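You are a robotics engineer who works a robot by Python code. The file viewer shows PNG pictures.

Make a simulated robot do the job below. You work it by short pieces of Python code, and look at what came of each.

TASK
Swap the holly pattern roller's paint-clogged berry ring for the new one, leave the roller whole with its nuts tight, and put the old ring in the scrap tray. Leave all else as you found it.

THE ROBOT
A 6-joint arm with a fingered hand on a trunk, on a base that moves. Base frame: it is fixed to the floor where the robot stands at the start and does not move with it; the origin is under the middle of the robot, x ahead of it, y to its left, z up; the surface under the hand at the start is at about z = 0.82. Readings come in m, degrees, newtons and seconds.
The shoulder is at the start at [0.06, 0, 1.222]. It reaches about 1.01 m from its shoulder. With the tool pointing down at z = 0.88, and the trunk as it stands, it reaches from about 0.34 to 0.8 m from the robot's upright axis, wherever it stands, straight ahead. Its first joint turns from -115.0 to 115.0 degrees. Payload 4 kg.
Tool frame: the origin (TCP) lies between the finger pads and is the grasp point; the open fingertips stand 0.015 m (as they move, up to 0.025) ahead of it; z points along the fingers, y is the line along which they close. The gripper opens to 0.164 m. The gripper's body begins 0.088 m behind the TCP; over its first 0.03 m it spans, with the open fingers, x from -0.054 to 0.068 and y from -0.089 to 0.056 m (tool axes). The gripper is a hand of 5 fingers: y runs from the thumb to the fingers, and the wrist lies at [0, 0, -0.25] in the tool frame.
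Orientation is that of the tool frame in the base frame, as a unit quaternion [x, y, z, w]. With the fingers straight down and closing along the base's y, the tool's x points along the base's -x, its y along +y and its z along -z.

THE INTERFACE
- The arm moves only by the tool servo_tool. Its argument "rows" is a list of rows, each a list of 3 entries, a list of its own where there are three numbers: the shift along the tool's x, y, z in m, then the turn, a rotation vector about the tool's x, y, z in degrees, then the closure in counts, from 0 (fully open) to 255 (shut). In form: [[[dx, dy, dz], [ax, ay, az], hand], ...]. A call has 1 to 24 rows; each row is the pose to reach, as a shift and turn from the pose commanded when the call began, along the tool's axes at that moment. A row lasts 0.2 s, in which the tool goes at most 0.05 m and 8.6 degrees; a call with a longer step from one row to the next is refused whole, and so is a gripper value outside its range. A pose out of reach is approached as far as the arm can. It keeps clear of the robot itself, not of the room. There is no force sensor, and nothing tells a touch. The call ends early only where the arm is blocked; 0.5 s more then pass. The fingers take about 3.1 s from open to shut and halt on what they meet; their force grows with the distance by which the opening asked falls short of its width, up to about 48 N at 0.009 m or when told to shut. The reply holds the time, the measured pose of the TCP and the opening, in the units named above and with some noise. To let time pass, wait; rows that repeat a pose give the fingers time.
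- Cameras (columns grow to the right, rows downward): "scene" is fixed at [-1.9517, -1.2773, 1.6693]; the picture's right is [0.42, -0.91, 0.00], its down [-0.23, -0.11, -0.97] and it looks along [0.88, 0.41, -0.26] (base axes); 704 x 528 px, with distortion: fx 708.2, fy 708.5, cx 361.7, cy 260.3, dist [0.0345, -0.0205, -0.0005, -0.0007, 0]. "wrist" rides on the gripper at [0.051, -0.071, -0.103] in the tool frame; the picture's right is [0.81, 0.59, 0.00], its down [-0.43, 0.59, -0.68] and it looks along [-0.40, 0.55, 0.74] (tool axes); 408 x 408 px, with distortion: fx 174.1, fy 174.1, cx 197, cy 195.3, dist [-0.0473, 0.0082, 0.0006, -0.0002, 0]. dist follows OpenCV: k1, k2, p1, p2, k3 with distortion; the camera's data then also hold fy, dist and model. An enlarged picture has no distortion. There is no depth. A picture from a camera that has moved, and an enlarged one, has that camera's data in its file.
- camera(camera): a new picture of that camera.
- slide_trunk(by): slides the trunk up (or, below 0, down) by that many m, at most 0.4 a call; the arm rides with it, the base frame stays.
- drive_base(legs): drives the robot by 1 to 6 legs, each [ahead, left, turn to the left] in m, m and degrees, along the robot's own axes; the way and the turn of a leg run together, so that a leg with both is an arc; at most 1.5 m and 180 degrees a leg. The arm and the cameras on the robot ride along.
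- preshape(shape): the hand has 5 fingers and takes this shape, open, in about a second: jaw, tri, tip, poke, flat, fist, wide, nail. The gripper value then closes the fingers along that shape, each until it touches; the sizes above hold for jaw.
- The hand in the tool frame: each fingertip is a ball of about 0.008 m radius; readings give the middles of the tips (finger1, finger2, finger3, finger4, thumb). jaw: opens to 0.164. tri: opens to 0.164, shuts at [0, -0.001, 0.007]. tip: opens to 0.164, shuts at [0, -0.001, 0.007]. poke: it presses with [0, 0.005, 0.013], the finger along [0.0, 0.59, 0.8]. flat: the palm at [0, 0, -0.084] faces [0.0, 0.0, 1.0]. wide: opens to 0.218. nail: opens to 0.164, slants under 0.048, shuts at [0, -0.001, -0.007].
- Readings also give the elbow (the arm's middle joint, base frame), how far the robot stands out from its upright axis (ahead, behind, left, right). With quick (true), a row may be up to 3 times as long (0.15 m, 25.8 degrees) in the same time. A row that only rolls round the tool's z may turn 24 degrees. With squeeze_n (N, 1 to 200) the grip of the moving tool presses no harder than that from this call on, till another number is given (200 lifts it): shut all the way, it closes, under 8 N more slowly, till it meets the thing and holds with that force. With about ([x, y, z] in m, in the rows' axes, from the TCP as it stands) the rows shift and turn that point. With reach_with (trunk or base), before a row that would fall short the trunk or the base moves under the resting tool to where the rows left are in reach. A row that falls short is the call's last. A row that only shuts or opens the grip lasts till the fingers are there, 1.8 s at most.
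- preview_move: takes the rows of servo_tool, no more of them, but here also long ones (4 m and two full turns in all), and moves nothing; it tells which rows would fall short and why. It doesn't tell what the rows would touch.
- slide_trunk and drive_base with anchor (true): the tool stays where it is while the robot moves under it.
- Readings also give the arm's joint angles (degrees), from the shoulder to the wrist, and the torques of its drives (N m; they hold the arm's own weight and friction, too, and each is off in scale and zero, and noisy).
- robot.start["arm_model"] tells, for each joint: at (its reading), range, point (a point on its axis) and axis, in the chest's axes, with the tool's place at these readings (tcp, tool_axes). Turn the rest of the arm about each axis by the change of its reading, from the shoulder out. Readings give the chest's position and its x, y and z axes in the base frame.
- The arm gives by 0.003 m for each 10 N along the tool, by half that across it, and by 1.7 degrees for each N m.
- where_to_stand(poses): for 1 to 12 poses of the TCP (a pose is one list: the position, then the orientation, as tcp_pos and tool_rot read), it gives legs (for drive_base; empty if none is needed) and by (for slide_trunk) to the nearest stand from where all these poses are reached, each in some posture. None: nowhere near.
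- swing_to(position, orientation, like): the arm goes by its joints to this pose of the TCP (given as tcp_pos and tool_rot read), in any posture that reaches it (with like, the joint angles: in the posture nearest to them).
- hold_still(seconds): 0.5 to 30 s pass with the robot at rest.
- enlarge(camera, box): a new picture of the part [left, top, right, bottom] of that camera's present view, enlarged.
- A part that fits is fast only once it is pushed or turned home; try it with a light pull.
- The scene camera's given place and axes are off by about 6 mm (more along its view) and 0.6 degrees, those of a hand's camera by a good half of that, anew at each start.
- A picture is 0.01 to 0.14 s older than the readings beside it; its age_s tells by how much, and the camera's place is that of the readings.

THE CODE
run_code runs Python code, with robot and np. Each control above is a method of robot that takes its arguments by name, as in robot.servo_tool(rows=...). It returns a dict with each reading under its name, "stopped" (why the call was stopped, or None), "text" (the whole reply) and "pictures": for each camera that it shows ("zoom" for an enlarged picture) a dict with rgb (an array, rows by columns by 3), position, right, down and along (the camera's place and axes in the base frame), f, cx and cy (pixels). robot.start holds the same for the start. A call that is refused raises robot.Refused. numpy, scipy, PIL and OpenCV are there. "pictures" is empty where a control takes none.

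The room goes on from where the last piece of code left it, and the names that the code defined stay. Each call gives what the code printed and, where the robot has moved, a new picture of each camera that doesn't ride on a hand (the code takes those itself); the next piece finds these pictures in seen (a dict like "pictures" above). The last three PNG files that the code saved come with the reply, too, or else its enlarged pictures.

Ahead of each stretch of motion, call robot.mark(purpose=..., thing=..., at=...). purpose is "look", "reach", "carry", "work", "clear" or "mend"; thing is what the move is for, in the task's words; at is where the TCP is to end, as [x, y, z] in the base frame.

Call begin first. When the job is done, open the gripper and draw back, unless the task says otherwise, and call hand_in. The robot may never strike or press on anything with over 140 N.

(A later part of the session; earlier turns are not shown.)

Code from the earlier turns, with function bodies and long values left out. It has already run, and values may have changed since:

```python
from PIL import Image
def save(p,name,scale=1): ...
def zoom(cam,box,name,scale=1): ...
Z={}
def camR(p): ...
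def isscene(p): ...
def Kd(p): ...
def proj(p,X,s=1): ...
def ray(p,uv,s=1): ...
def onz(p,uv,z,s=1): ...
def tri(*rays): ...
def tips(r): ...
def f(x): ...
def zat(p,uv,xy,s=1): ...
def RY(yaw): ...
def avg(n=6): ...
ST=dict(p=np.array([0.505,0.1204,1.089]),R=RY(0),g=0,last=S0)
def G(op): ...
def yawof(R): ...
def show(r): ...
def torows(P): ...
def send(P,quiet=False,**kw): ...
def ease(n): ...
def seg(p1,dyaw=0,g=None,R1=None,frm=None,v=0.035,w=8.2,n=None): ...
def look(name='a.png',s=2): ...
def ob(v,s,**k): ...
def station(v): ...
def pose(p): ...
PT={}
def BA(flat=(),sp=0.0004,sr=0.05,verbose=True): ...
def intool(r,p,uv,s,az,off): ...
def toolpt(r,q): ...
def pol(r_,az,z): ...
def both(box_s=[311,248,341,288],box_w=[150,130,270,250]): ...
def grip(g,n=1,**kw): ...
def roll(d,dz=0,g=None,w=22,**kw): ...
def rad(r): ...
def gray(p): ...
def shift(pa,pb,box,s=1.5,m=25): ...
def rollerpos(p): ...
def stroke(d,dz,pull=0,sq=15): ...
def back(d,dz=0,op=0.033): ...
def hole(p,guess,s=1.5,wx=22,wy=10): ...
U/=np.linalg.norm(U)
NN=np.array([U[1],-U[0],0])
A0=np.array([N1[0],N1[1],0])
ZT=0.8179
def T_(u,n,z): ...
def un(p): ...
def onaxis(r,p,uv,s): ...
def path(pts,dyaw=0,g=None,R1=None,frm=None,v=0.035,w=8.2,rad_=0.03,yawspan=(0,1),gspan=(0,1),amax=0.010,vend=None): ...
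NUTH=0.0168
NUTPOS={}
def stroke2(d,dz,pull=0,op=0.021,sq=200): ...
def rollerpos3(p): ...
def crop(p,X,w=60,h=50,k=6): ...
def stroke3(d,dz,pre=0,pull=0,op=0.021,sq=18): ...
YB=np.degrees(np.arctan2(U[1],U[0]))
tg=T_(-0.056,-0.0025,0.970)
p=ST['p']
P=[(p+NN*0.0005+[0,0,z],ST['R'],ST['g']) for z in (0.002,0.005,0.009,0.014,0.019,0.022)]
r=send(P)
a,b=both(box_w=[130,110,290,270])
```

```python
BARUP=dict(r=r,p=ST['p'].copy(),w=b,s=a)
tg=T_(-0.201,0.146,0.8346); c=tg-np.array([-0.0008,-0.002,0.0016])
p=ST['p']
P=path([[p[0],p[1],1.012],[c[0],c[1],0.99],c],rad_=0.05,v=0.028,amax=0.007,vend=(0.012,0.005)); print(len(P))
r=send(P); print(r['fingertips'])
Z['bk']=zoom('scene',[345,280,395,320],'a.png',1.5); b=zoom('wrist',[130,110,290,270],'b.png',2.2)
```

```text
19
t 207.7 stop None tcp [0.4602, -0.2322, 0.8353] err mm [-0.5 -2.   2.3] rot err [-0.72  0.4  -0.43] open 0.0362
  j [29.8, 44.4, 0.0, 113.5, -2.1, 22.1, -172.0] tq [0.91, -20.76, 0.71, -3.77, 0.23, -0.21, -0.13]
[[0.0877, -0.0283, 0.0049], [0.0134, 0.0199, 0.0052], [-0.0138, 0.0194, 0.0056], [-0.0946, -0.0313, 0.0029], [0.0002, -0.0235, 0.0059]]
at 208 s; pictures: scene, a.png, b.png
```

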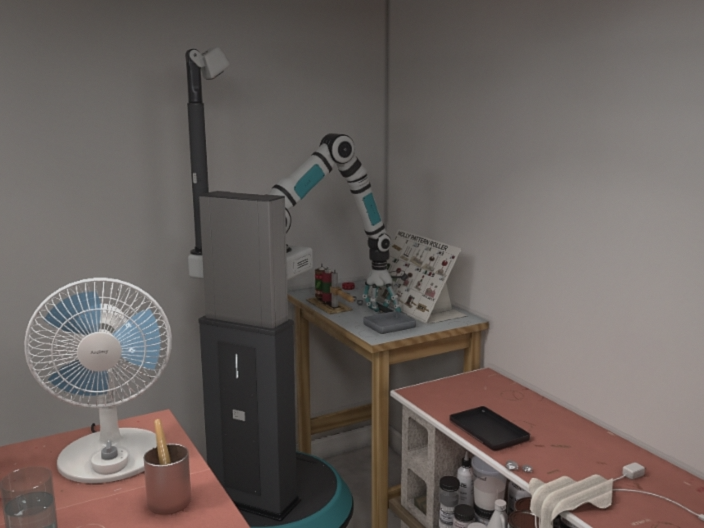

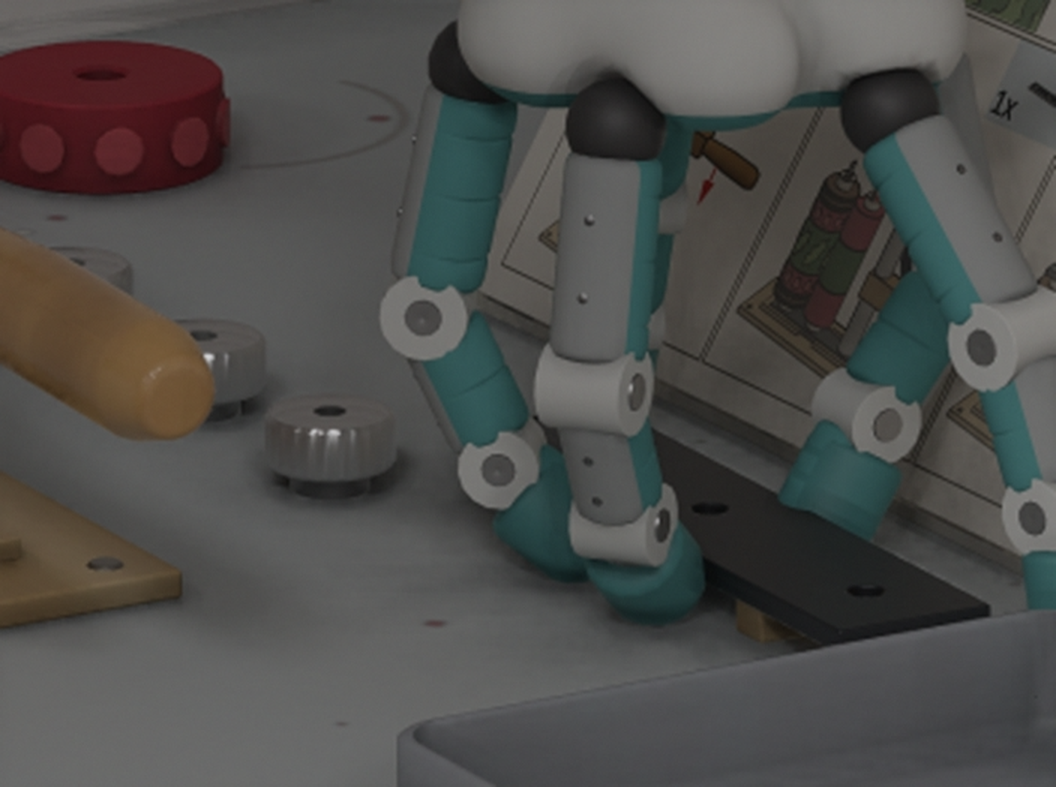

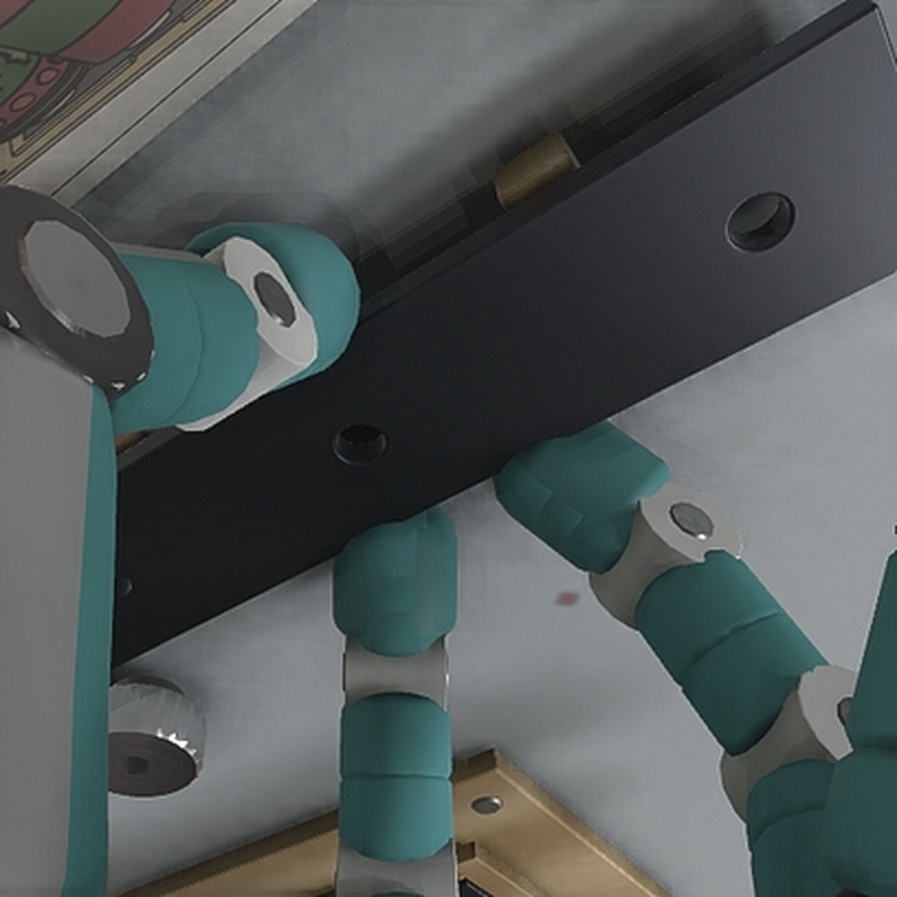

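```python
BARDOWN=dict(r=r,p=ST['p'].copy(),R=ST['R'],w=b)
robot.mark(purpose='clear',thing='top bar',at=[round(float(x),4) for x in tg])
r=grip(G(0.053)); print(r['fingertips'])
BARREL=dict(r=r,w=zoom('wrist',[130,110,290,270],'c.png',2.2))
YS=YB-226+90
tg=T_(0.0007,0,0.915)
robot.mark(purpose='reach',thing='holly sleeve with the rings above it',at=[round(float(x),4) for x in tg])
OFF=np.array([-0.0005,-0.0018,0.0020]); c=tg-OFF; p=ST['p']
P=path([[p[0],p[1],1.03],[c[0],c[1],1.04],[c[0],c[1],1.005]],dyaw=YS-YB,yawspan=(0.4,0.97),g=G(0.064),gspan=(0.2,0.5),rad_=0.05); print(len(P),YS)
r=send(P); print(r['fingertips'])
a,b=both(box_w=[140,100,270,230]); Z['w5']=b; Z['s5']=a; ST5=r
Z['bk2']=zoom('scene',[345,280,395,320],'c.png',1.5)
```

```text
t 209.4 stop None tcp [0.4602, -0.2322, 0.8357] err mm [-0.5 -2.   2.7] rot err [-0.72  0.4  -0.43] open 0.0512
  j [29.8, 44.4, 0.0, 113.5, -2.0, 22.1, -172.0] tq [1.07, -19.6, 0.83, -3.1, 0.3, -0.16, -0.12]
[[0.1123, -0.0355, -0.0102], [0.02, 0.0278, 0.0056], [-0.0189, 0.0272, 0.007], [-0.1108, -0.0374, -0.0097], [0.0002, -0.0351, 0.0072]]
26 -81.56760712494508
t 215.7 stop None tcp [0.4571, 0.0154, 1.0069] err mm [-1.8 -3.2  1.9] rot err [-0.16 -0.01 -0.08] open 0.0624
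  j [-2.1, 13.8, 0.0, 128.9, 0.0, 37.4, -6.2] tq [1.23, -13.99, 0.8, -5.57, 0.29, -0.09, -0.14]
[[0.1123, -0.0361, -0.011], [0.0244, 0.0332, 0.0068], [-0.024, 0.0319, 0.0069], [-0.1127, -0.0371, -0.0122], [0.0002, -0.0409, 0.0066]]
at 216 s; pictures: scene, a.png, b.png, c.png
```

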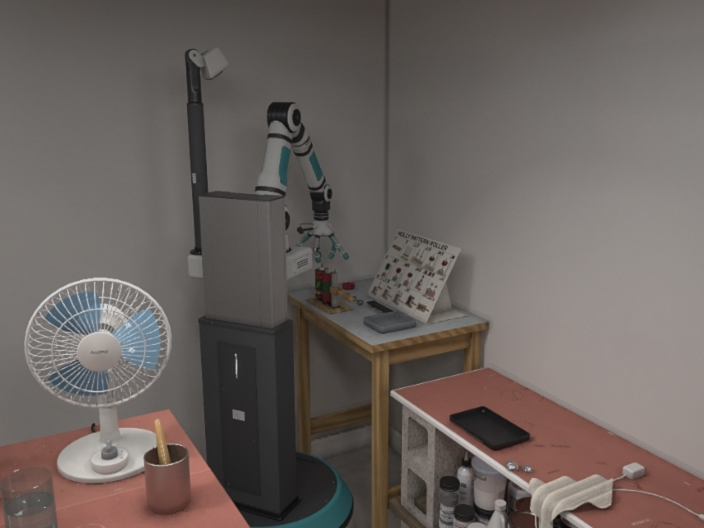

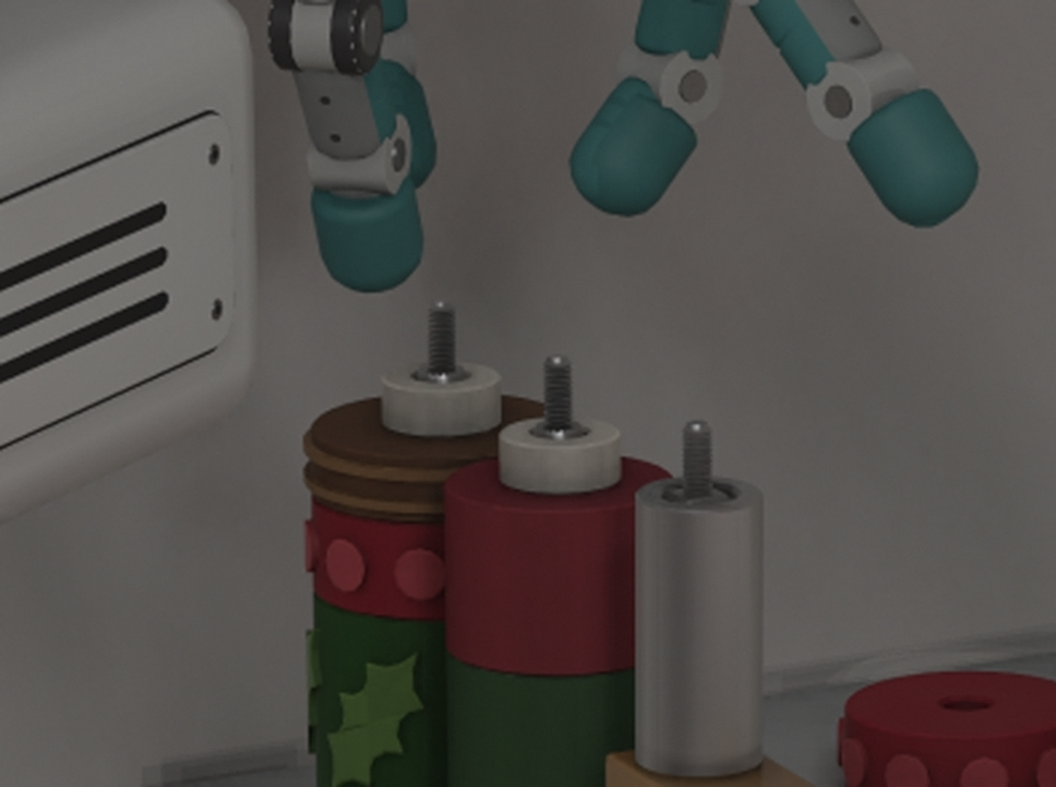

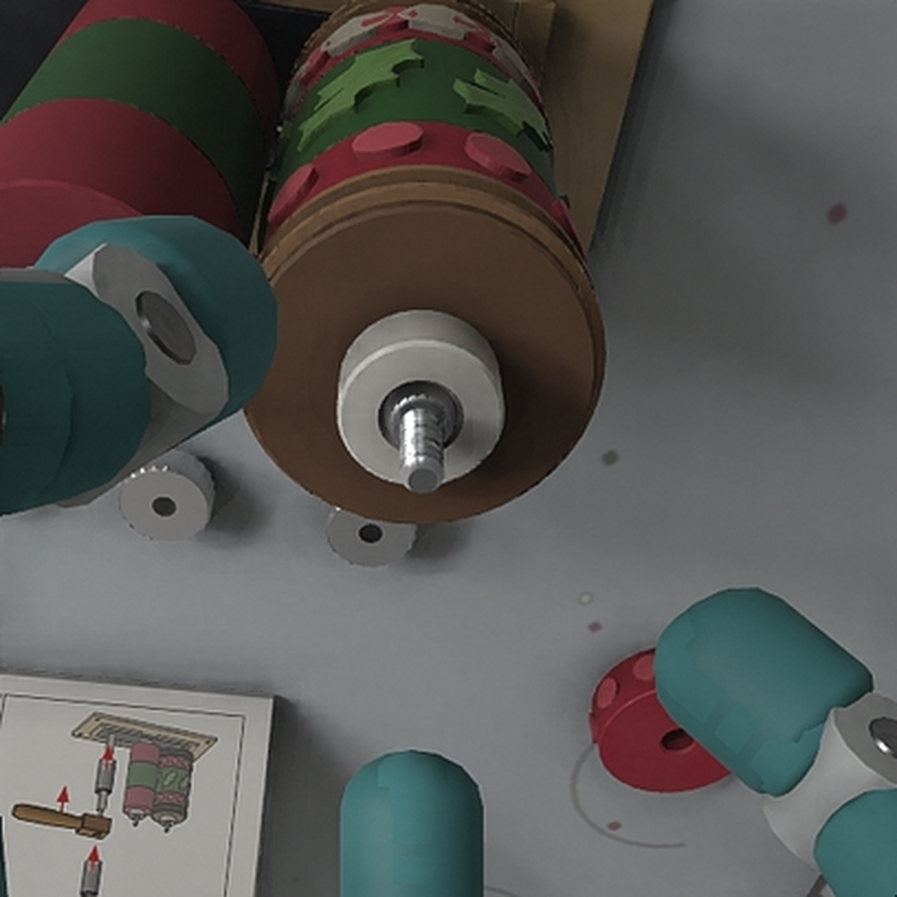

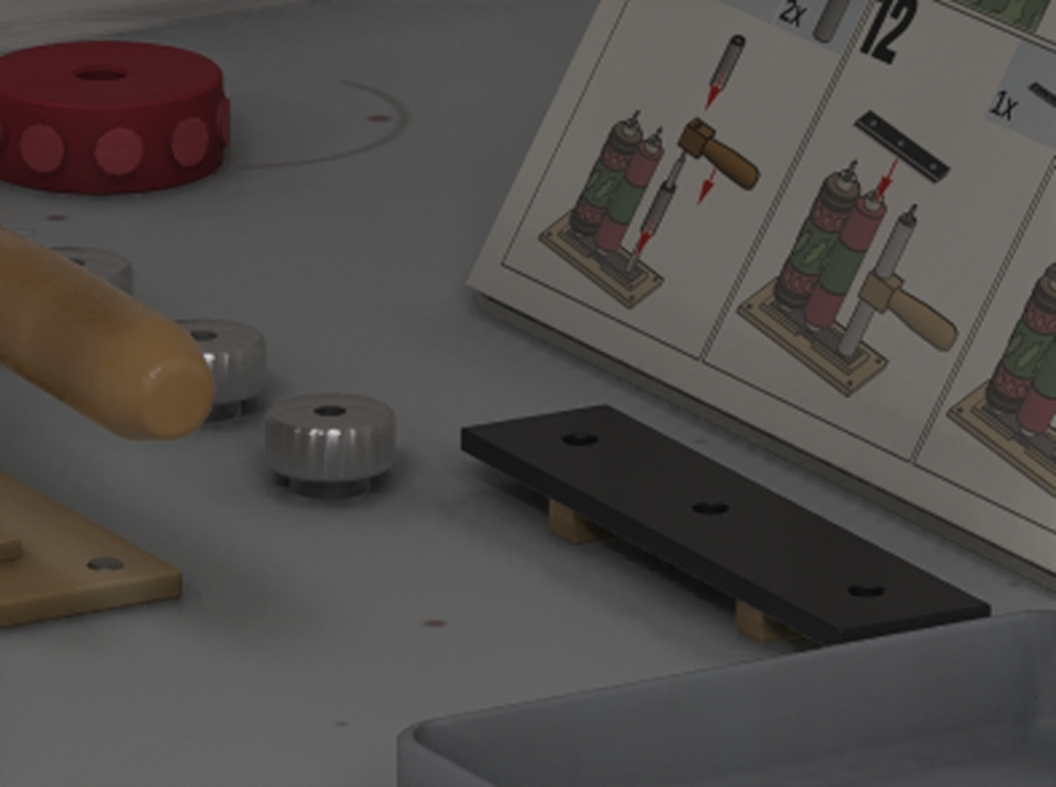

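```python
X_,e=tri(ray(Z['w5'],(422,479),2.2),ray(Z['s5'],(441,303),1.5)); print('stud',X_,un(X_),e); STUD1=X_.copy()
print('nuts',onz(Z['w5'],(370,533),ZT+NUTH,2.2),onz(Z['w5'],(164,506),ZT+NUTH,2.2),NUTPOS)
AZ=dict(f1=-18,f2=54,f3=126,f4=198,th=270)
def finger(name,rt,spare=None):
    if spare=='spread': J=[(0.044,-0.089),(0.080,-0.053),(0.104,-0.027),(0.118,-0.010)]
    elif spare=='relaxed': J=[(0.044,-0.089),(0.073,-0.047),(0.089,-0.014),(0.092,0.006)]
    elif name=='th': J=[(0.044,-0.089),(np.interp(rt,[0.02,0.048,0.09],[0.057,0.069,0.073]),-0.041),(rt+np.interp(rt,[0.02,0.048,0.09],[0.012,0.007,0]),-0.012),(rt,0.007)]
    else: J=[(0.044,-0.089),(np.interp(rt,[0.02,0.048,0.09],[0.053,0.066,0.073]),-0.040),(rt+np.interp(rt,[0.02,0.048,0.09],[0.016,0.010,0]),-0.009),(rt,0.007)]
    Q=[pol(r_,AZ[name],z) for r_,z in J]
    return np.array([Q[i]+(Q[i+1]-Q[i])*t for i in range(3) for t in np.linspace(0,1,7)])
def handpts(rt,spare,shape='tri'):
    out={}
    for n in AZ: out[n]=(finger(n,rt,spare if (shape=='tri' and n in('f1','f4')) else None),0.0102)
    out['cam']=(np.array([[0.051,-0.071,-0.103],[0.055,-0.077,-0.111]]),0.017)
    B=[pol(r_,az,z) for z in (-0.096,-0.11) for az in range(0,360,12) for r_ in (0,0.012,0.024,0.034,0.042)]
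    out['palm']=(np.array(B),0.012)
    return out
def dcyl(Pu,u,n,r_,z0,z1):
    dr=np.hypot(Pu[:,0]-u,Pu[:,1]-n)-r_; dz=np.maximum(z0-Pu[:,2],Pu[:,2]-z1)
    return np.where((dr>0)&(dz>0),np.hypot(dr,dz),np.maximum(dr,dz))
def dbox(Pu,lo,hi):
    d=np.maximum(np.array(lo)-Pu,Pu-np.array(hi)); return np.linalg.norm(np.maximum(d,0),axis=1)+np.minimum(d.max(1),0)
def obstacles(Pu,extra=()):
    D=dict(ink=dcyl(Pu,-0.052,0,0.023,0.83,0.951),inksp=dcyl(Pu,-0.052,0,0.012,0.83,0.963),inkrod=dcyl(Pu,-0.052,0,0.003,0.83,0.977),
      post=dcyl(Pu,-0.112,0,0.0125,0.83,0.963),postrod=dcyl(Pu,-0.112,0,0.003,0.83,0.977),hblock=dbox(Pu,[-0.135,-0.016,0.882],[-0.093,0.016,0.908]),
      handle=dbox(Pu,[-0.25,-0.012,0.883],[-0.13,0.012,0.907]),rod=dcyl(Pu,0,0,0.005,0.83,0.963),stud=dcyl(Pu,0,0,0.003,0.83,0.977),
      brown=dcyl(Pu,0,0,0.0265,0.84,0.853),jig=dbox(Pu,[-0.163,-0.05,0.81],[0.05,0.05,0.8235]),rim=dbox(Pu,[-0.14,-0.025,0.81],[0.028,0.025,0.829]),
      table=dbox(Pu,[-0.52,-0.076,0.78],[0.21,0.42,ZT]),wall=0.215-Pu[:,0],
      card=np.maximum((0.207-Pu[:,1])*0.87+(Pu[:,2]-ZT)*0.49,Pu[:,0]-0.0))
    for nm,f_ in extra: D[nm]=f_(Pu)
    return D
def clear(p,R,rt,spare,extra=(),shape='tri',top=5):
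    res=[]
    for n,(Q,r_) in handpts(rt,spare,shape).items():
        W=p+R.apply(Q)-A0; Pu=np.stack([W@U,W@NN,W[:,2]],1)
        for k,d in obstacles(Pu,extra).items(): res.append((round(float(d.min()-r_)*1000,1),n,k))
    return sorted(res)[:top]
for z in (0.975,0.955,0.935,0.915):
    for rt,sp in ((0.040,'spread'),(0.033,'relaxed')): print(z,sp,clear(T_(0,0,z),ST['R'],rt,sp,top=4))
```

```text
stud [0.4568 0.0158 0.977 ] [-0.001  -0.0008  0.977 ] [0.0005, 0.0005]
nuts [ 0.5535 -0.047   0.8347] [ 0.5179 -0.0942  0.8347] {1: array([ 0.552 , -0.0479,  0.8347]), 2: array([ 0.5195, -0.0937,  0.8347]), 3: array([ 0.4833, -0.1392,  0.8347])}
0.975 spread [(12.2, 'th', 'ink'), (15.9, 'th', 'inksp'), (24.4, 'th', 'inkrod'), (25.2, 'f2', 'rod')]
0.975 relaxed [(12.2, 'th', 'ink'), (15.8, 'th', 'inksp'), (18.2, 'f2', 'rod'), (18.2, 'f3', 'rod')]
0.955 spread [(4.4, 'th', 'ink'), (15.4, 'th', 'inksp'), (24.4, 'th', 'inkrod'), (24.8, 'f2', 'rod')]
0.955 relaxed [(4.2, 'th', 'ink'), (15.2, 'th', 'inksp'), (17.0, 'f4', 'ink'), (17.8, 'f2', 'rod')]
0.935 spread [(4.4, 'th', 'ink'), (15.4, 'th', 'inksp'), (24.4, 'th', 'inkrod'), (24.8, 'f2', 'rod')]
0.935 relaxed [(4.2, 'th', 'ink'), (12.1, 'f4', 'ink'), (15.2, 'th', 'inksp'), (17.8, 'f2', 'rod')]
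0.915 spread [(4.4, 'th', 'ink'), (14.1, 'f4', 'ink'), (15.4, 'f4', 'inksp'), (15.4, 'th', 'inksp')]
0.915 relaxed [(4.2, 'th', 'ink'), (4.7, 'f4', 'ink'), (10.0, 'f4', 'inksp'), (13.2, 'f4', 'inkrod')]
at 216 s; pictures: none, as the robot has not moved
```

```python
p=ST['p']; c=np.array([p[0],p[1]+0.0002,0.913])
r=send(path([c],v=0.025,amax=0.008)); print(r['fingertips'])
BS=[307,250,342,300]
a,b=both(box_s=BS,box_w=[120,110,290,280]); REFS=a
```

```text
t 217.5 stop None tcp [0.4584, 0.0169, 0.9149] err mm [-0.5 -1.9  1.9] rot err [-0.16 -0.01 -0.08] open 0.0624
  j [-2.4, 27.1, 0.0, 128.6, 0.0, 24.3, -6.0] tq [0.42, -15.49, 0.77, -3.86, 0.27, -0.07, -0.06]
[[0.1123, -0.0361, -0.011], [0.0244, 0.0332, 0.0068], [-0.024, 0.0319, 0.0069], [-0.1127, -0.0371, -0.0122], [0.0002, -0.0409, 0.0066]]
at 218 s; pictures: scene, a.png, b.png
```

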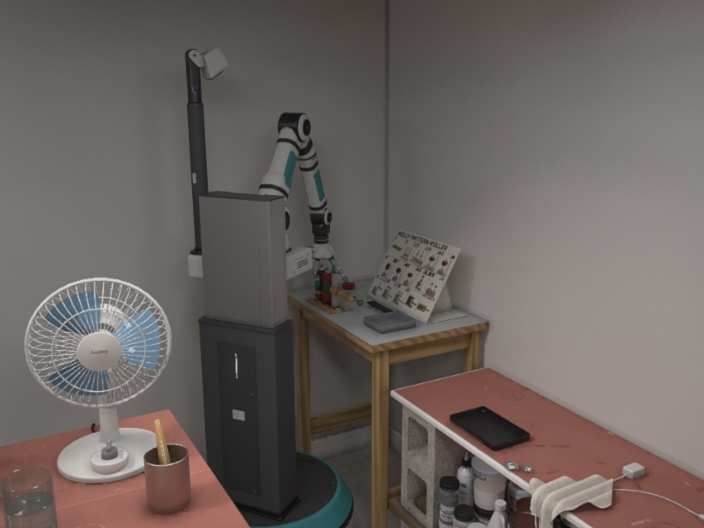

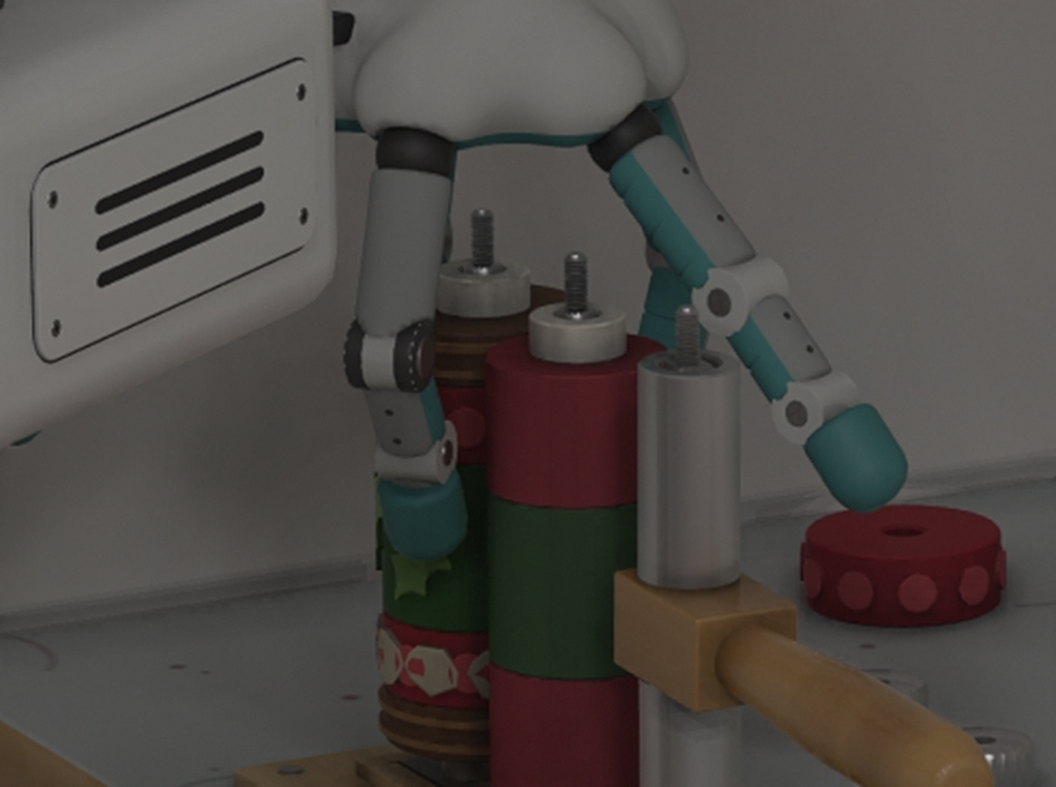

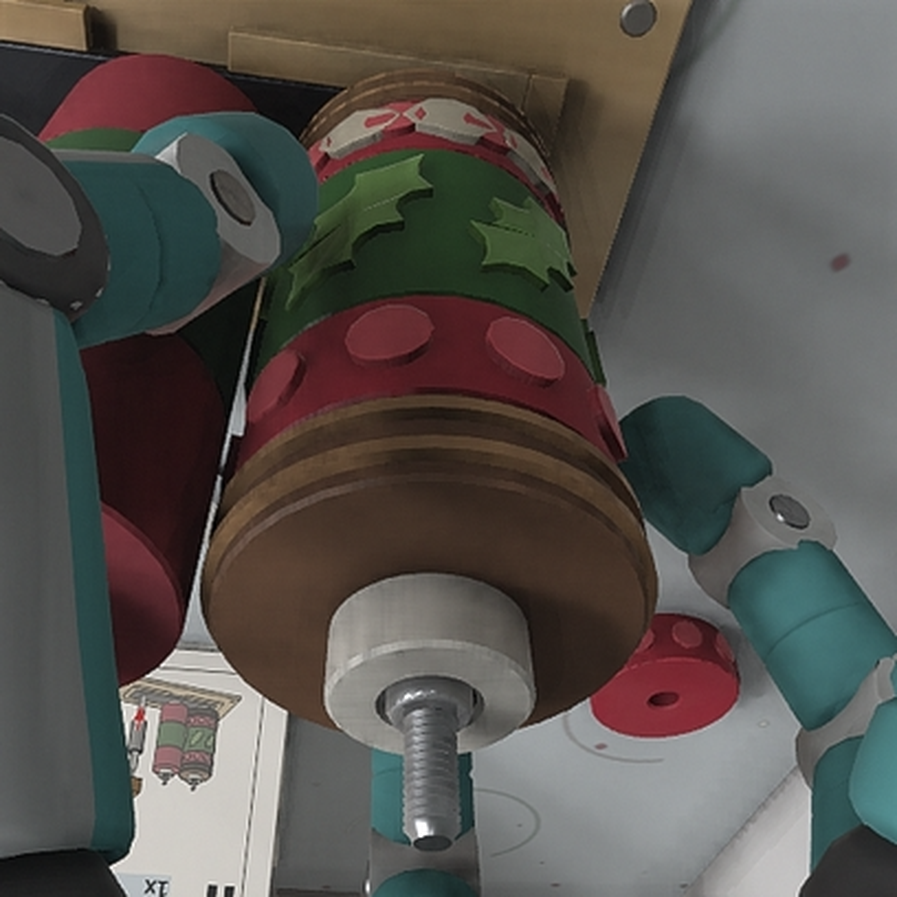

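```python
r=grip(G(0.044),squeeze_n=15); print(r['fingertips'])
a,b=both(box_s=BS,box_w=[120,110,290,280]); STKGRIP=dict(r=r,p=ST['p'].copy(),w=b,s=a)
def rollerposS(p): return dict(old=shift(REFS,p,(375,640,490,760),m=12),ink=shift(REFS,p,(520,600,640,740),m=12),post=shift(REFS,p,(650,300,740,420),m=12))
print(rollerposS(a)); Image.open('b.png').save('c.png')
STK=T_(0.12,0.05,ZT)
robot.mark(purpose='carry',thing='holly sleeve with the rings above it',at=[round(float(x),4) for x in STK+[0,0,0.042]])
r=send(seg(ST['p']+[0,0,0.012],n=4)); print(r['fingertips'])
a,b=both(box_s=BS,box_w=[120,110,290,280]); print(rollerposS(a))
```

```text
t 218.6 stop None tcp [0.4585, 0.0174, 0.9141] err mm [-0.4 -1.4  1.1] rot err [ 0.    0.   -0.08] open 0.0498
  j [-2.4, 27.2, 0.0, 128.6, 0.0, 24.2, -6.0] tq [0.8, -16.63, 0.74, -4.36, 0.14, -0.19, -0.07]
[[0.1094, -0.0367, -0.0079], [0.0189, 0.0264, 0.0069], [-0.0199, 0.027, 0.0059], [-0.1093, -0.0346, -0.0079], [-0.0003, -0.0311, 0.0058]]
{'old': array([-0.03,  0.36,  0.99]), 'ink': array([-0.03, -0.01,  0.99]), 'post': array([-0.43, -0.15,  0.95])}
t 219.9 stop None tcp [0.4586, 0.0166, 0.9249] err mm [-0.3 -2.2 -0.1] rot err [-0.16 -0.01 -0.08] open 0.0498
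  j [-2.4, 25.4, 0.0, 128.8, 0.0, 25.8, -5.9] tq [1.13, -16.98, 0.63, -4.96, 0.28, -0.01, -0.13]
[[0.0899, -0.0289, 0.0046], [0.0186, 0.0256, 0.0057], [-0.0194, 0.0262, 0.0057], [-0.0893, -0.0284, 0.0054], [0.0001, -0.0297, 0.0057]]
{'old': array([-0.01,  0.08,  0.99]), 'ink': array([-0.03,  0.04,  0.99]), 'post': array([-0.02, -0.05,  0.69])}
at 220 s; pictures: scene, c.png, a.png, b.png
```

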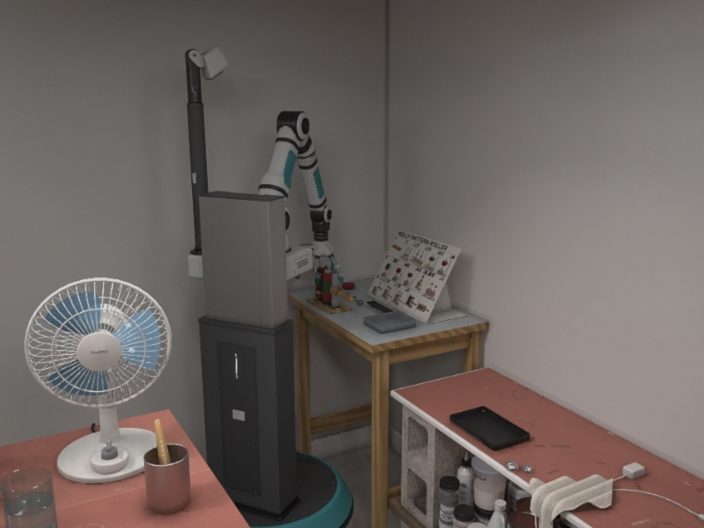

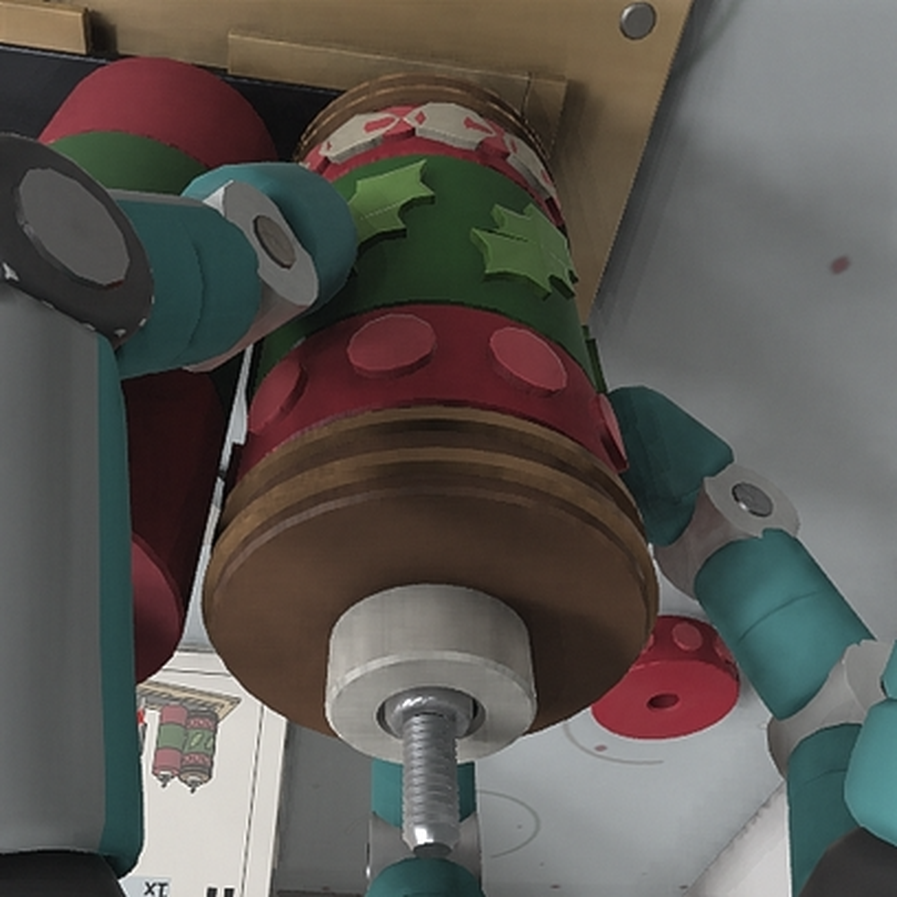

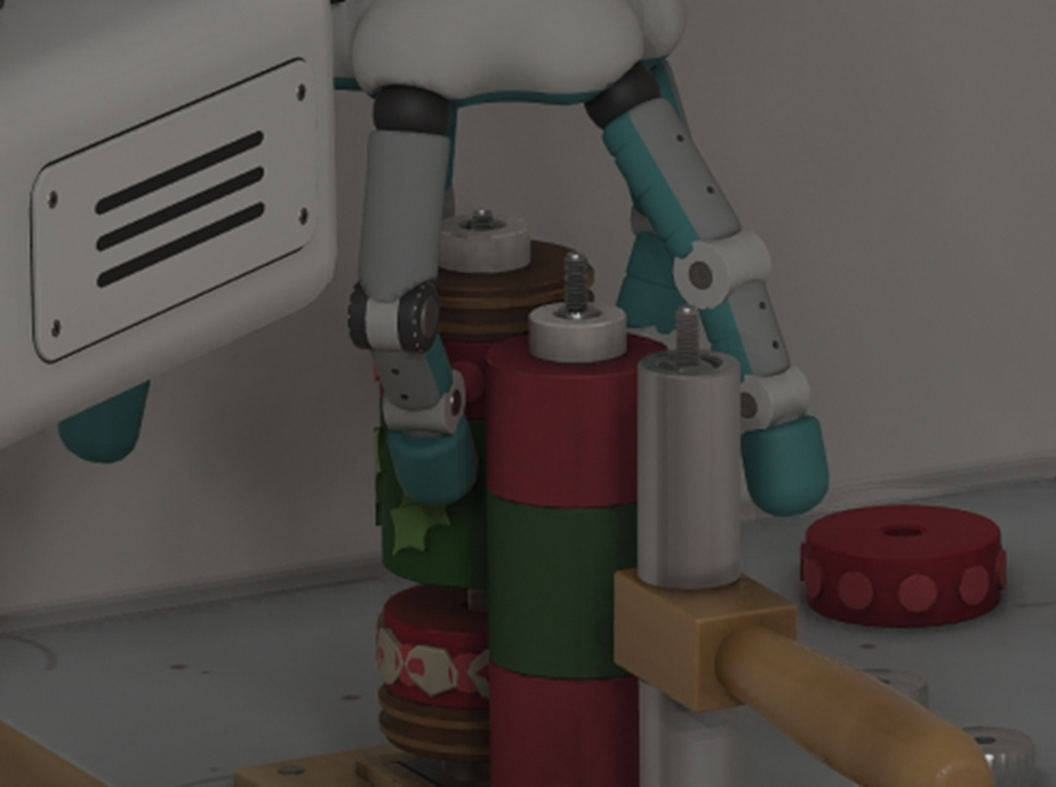

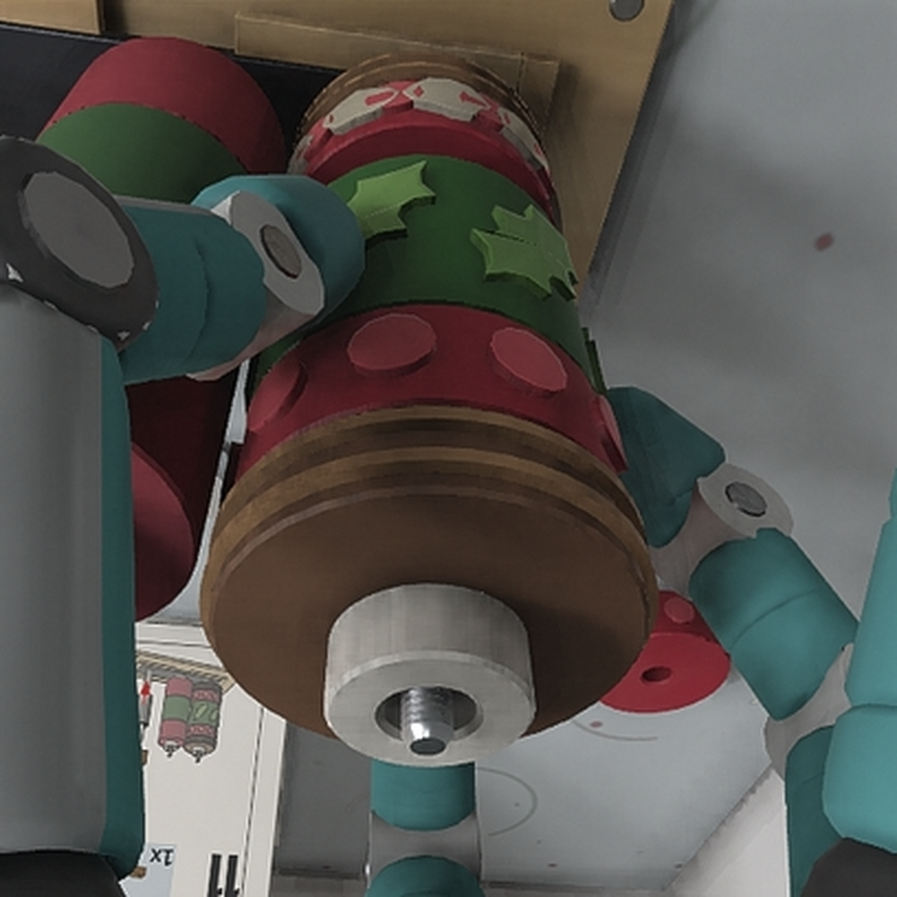

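```python
p=ST['p']
r=send(path([[p[0],p[1],1.026]],v=0.016,amax=0.004)); print(r['fingertips'])
BS2=[307,238,342,290]
a,b=both(box_s=BS2,box_w=[120,110,290,280]); STKUP=dict(r=r,p=ST['p'].copy(),R=ST['R'],w=b,s=a)
```

```text
t 222.4 stop None tcp [0.4588, 0.015, 1.0272] err mm [-0.1 -3.8  1.2] rot err [ 0.    0.   -0.08] open 0.0474
  j [-2.2, 11.1, 0.0, 128.4, 0.0, 40.5, -6.1] tq [0.88, -13.37, 0.84, -7.04, 0.25, 0.02, -0.09]
[[0.0899, -0.0289, 0.0046], [0.0176, 0.0243, 0.0051], [-0.018, 0.025, 0.0053], [-0.0893, -0.0284, 0.0054], [-0.0007, -0.0281, 0.0062]]
at 222 s; pictures: scene, a.png, b.png
```

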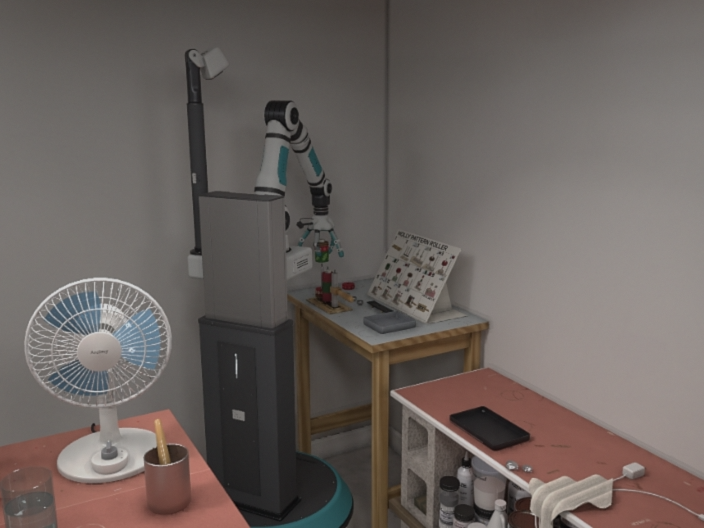

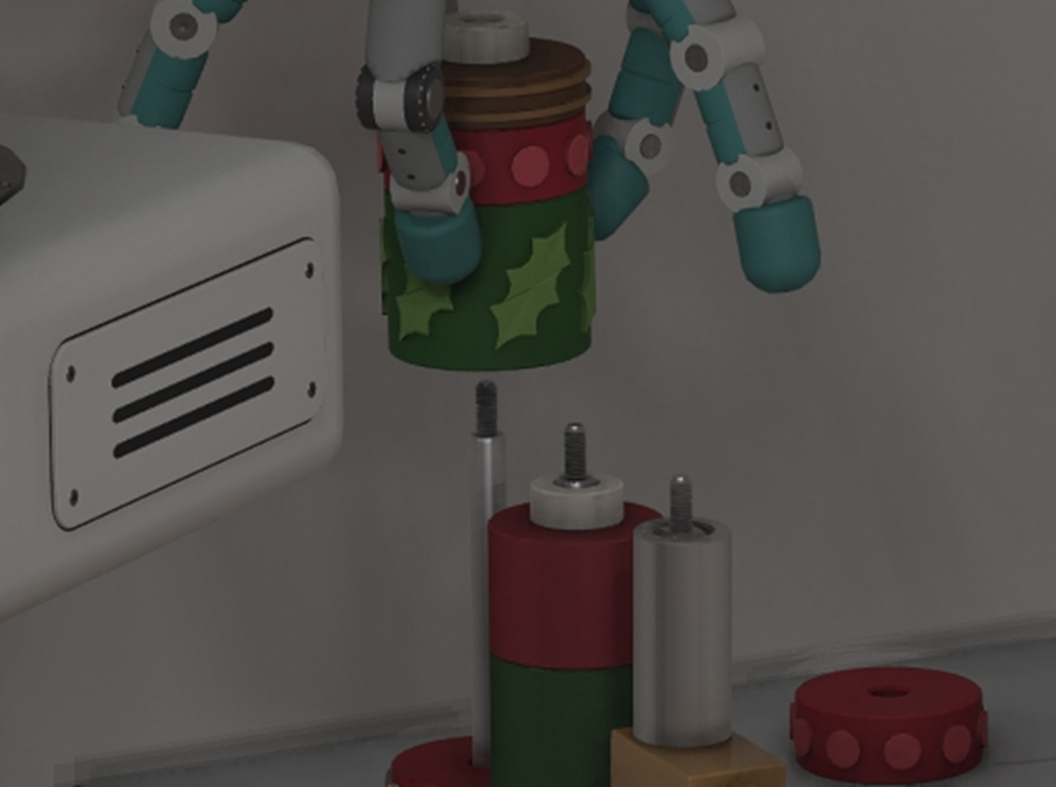

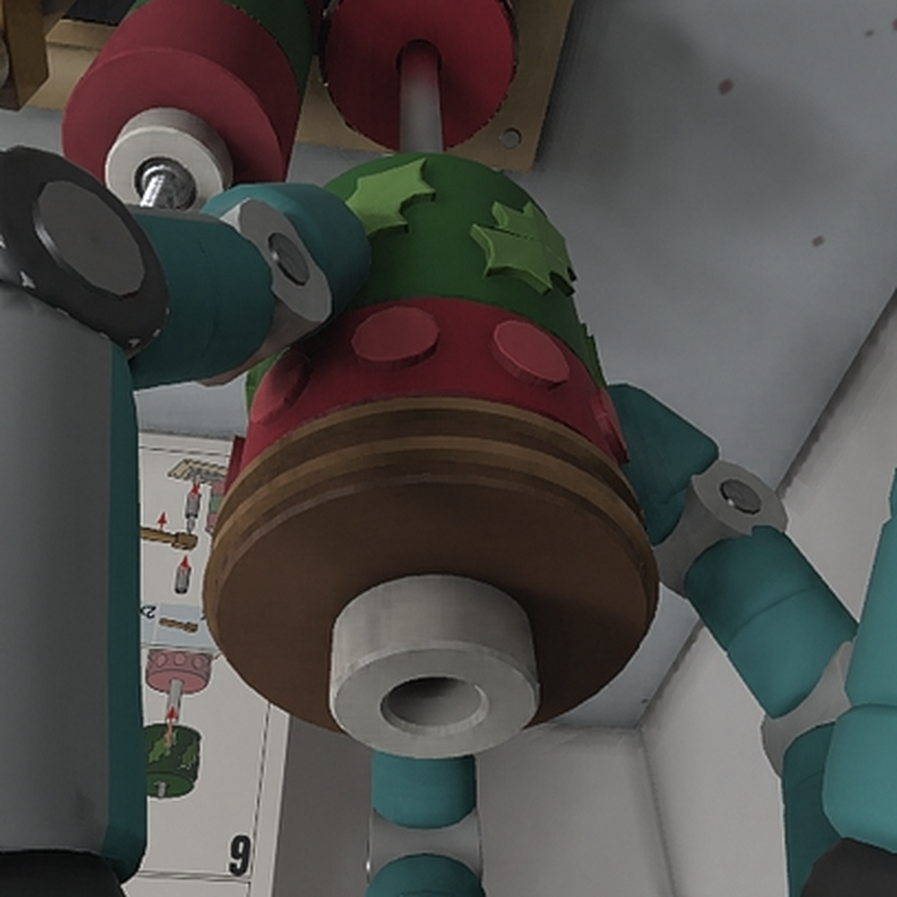

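```python
tg=STK+[0,0,0.0412]; c=tg-np.array([0,-0.0025,0.0008]); p=ST['p']
P=path([[p[0],p[1],1.036],[c[0],c[1],1.03],c],rad_=0.05,v=0.024,amax=0.005,vend=(0.012,0.004))
P=path([[c[0],c[1],1.03],c],rad_=0.05,v=0.024,amax=0.005,vend=(0.012,0.004))
ex=[('old',lambda Pu:dcyl(Pu,0,0,0.027,0.85,0.874)),('new',lambda Pu:dcyl(Pu,*un(PT['new'])[:2],0.027,0.81,0.839)),('nut1',lambda Pu:dcyl(Pu,0.005,0.112,0.013,0.81,0.835))]
print(len(P),min(clear(q,R,0.033,sp,ex,top=1)[0] for q,R,g in P for sp in('spread','relaxed')))
r=send(P); print(r['fingertips'])
Z['stk']=zoom('scene',[305,250,365,305],'a.png',1.5); b=zoom('wrist',[120,110,290,280],'b.png',2.2)
```

```text
19 (23.1, 'f4', 'nut1')
t 226.7 stop None tcp [0.5696, 0.085, 0.8604] err mm [ 1.1 -2.2  2.1] rot err [-0.16 -0.01 -0.08] open 0.0465
  j [-9.4, 45.3, 0.0, 104.7, 0.0, 30.0, 1.1] tq [0.09, -21.78, 0.72, -5.79, 0.27, -0.2, -0.1]
[[0.0899, -0.0289, 0.0046], [0.0176, 0.0243, 0.0051], [-0.0181, 0.0239, 0.0071], [-0.0893, -0.0284, 0.0054], [0.0001, -0.0288, 0.0052]]
at 227 s; pictures: scene, a.png, b.png
```

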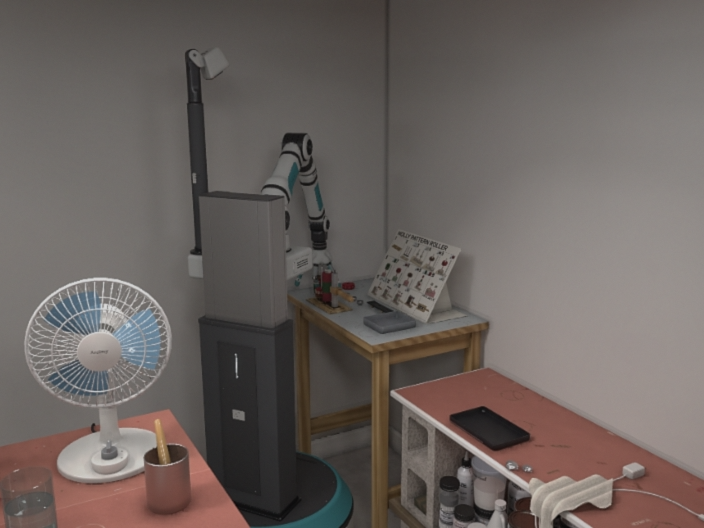

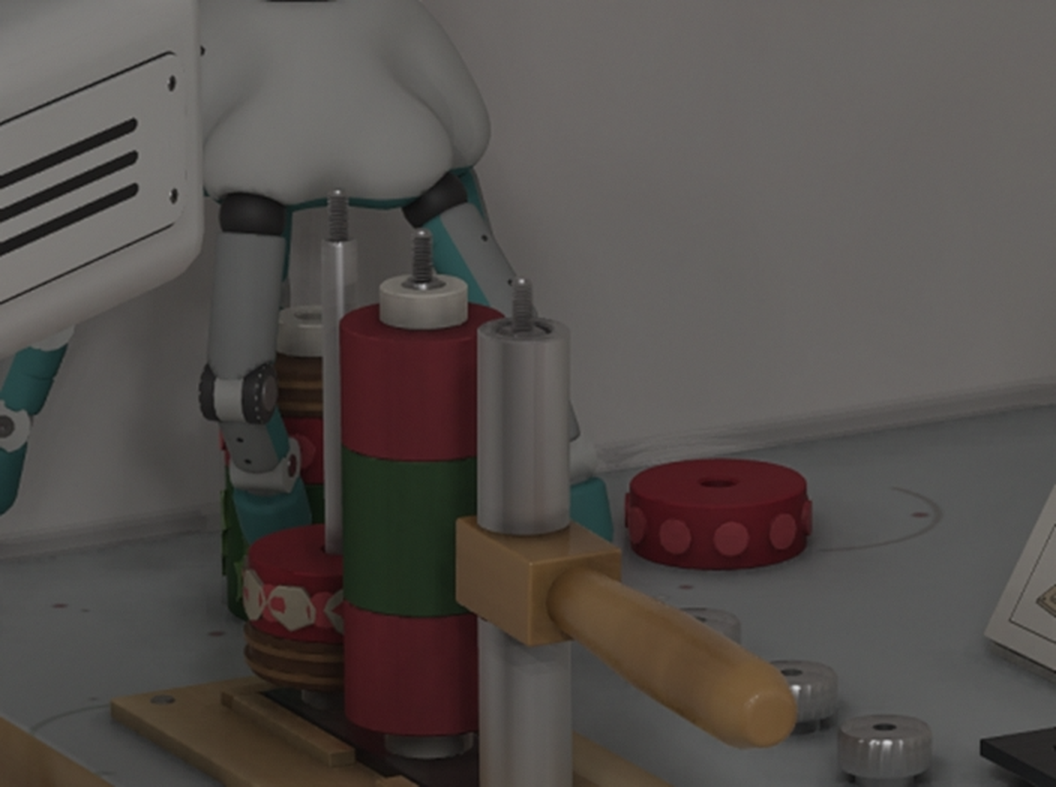

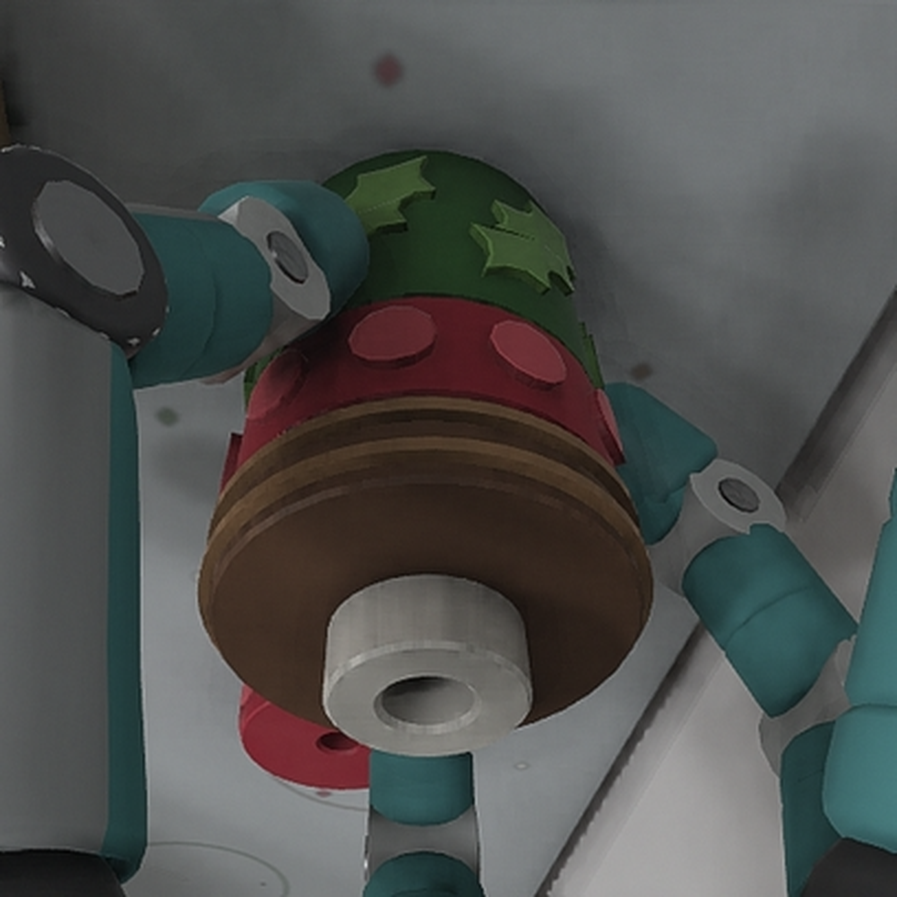

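```python
robot.mark(purpose='clear',thing='holly sleeve with the rings above it',at=[round(float(x),4) for x in tg])
P=seg(ST['p']+[0,0,-0.0008],n=1); P+=[(P[-1][0],P[-1][1],G(0.066))]
r=send(P); print(r['fingertips'])
b=zoom('wrist',[120,110,290,280],'b.png',2.2); STKDOWN=dict(r=r,p=ST['p'].copy(),R=ST['R'],w=b)
w=look('c.png')
```

```text
t 228.6 stop None tcp [0.5689, 0.085, 0.8594] err mm [ 0.4 -2.2  1.9] rot err [-0.16 -0.01 -0.08] open 0.0653
  j [-9.4, 45.5, 0.0, 104.6, 0.0, 29.9, 1.1] tq [0.92, -21.78, 0.64, -4.71, 0.22, -0.04, -0.1]
[[0.11, -0.0361, -0.0079], [0.0245, 0.0328, 0.0069], [-0.0242, 0.0323, 0.0073], [-0.1135, -0.0371, -0.0104], [-0.0002, -0.041, 0.0068]]
at 229 s; pictures: scene, b.png, c.png
```

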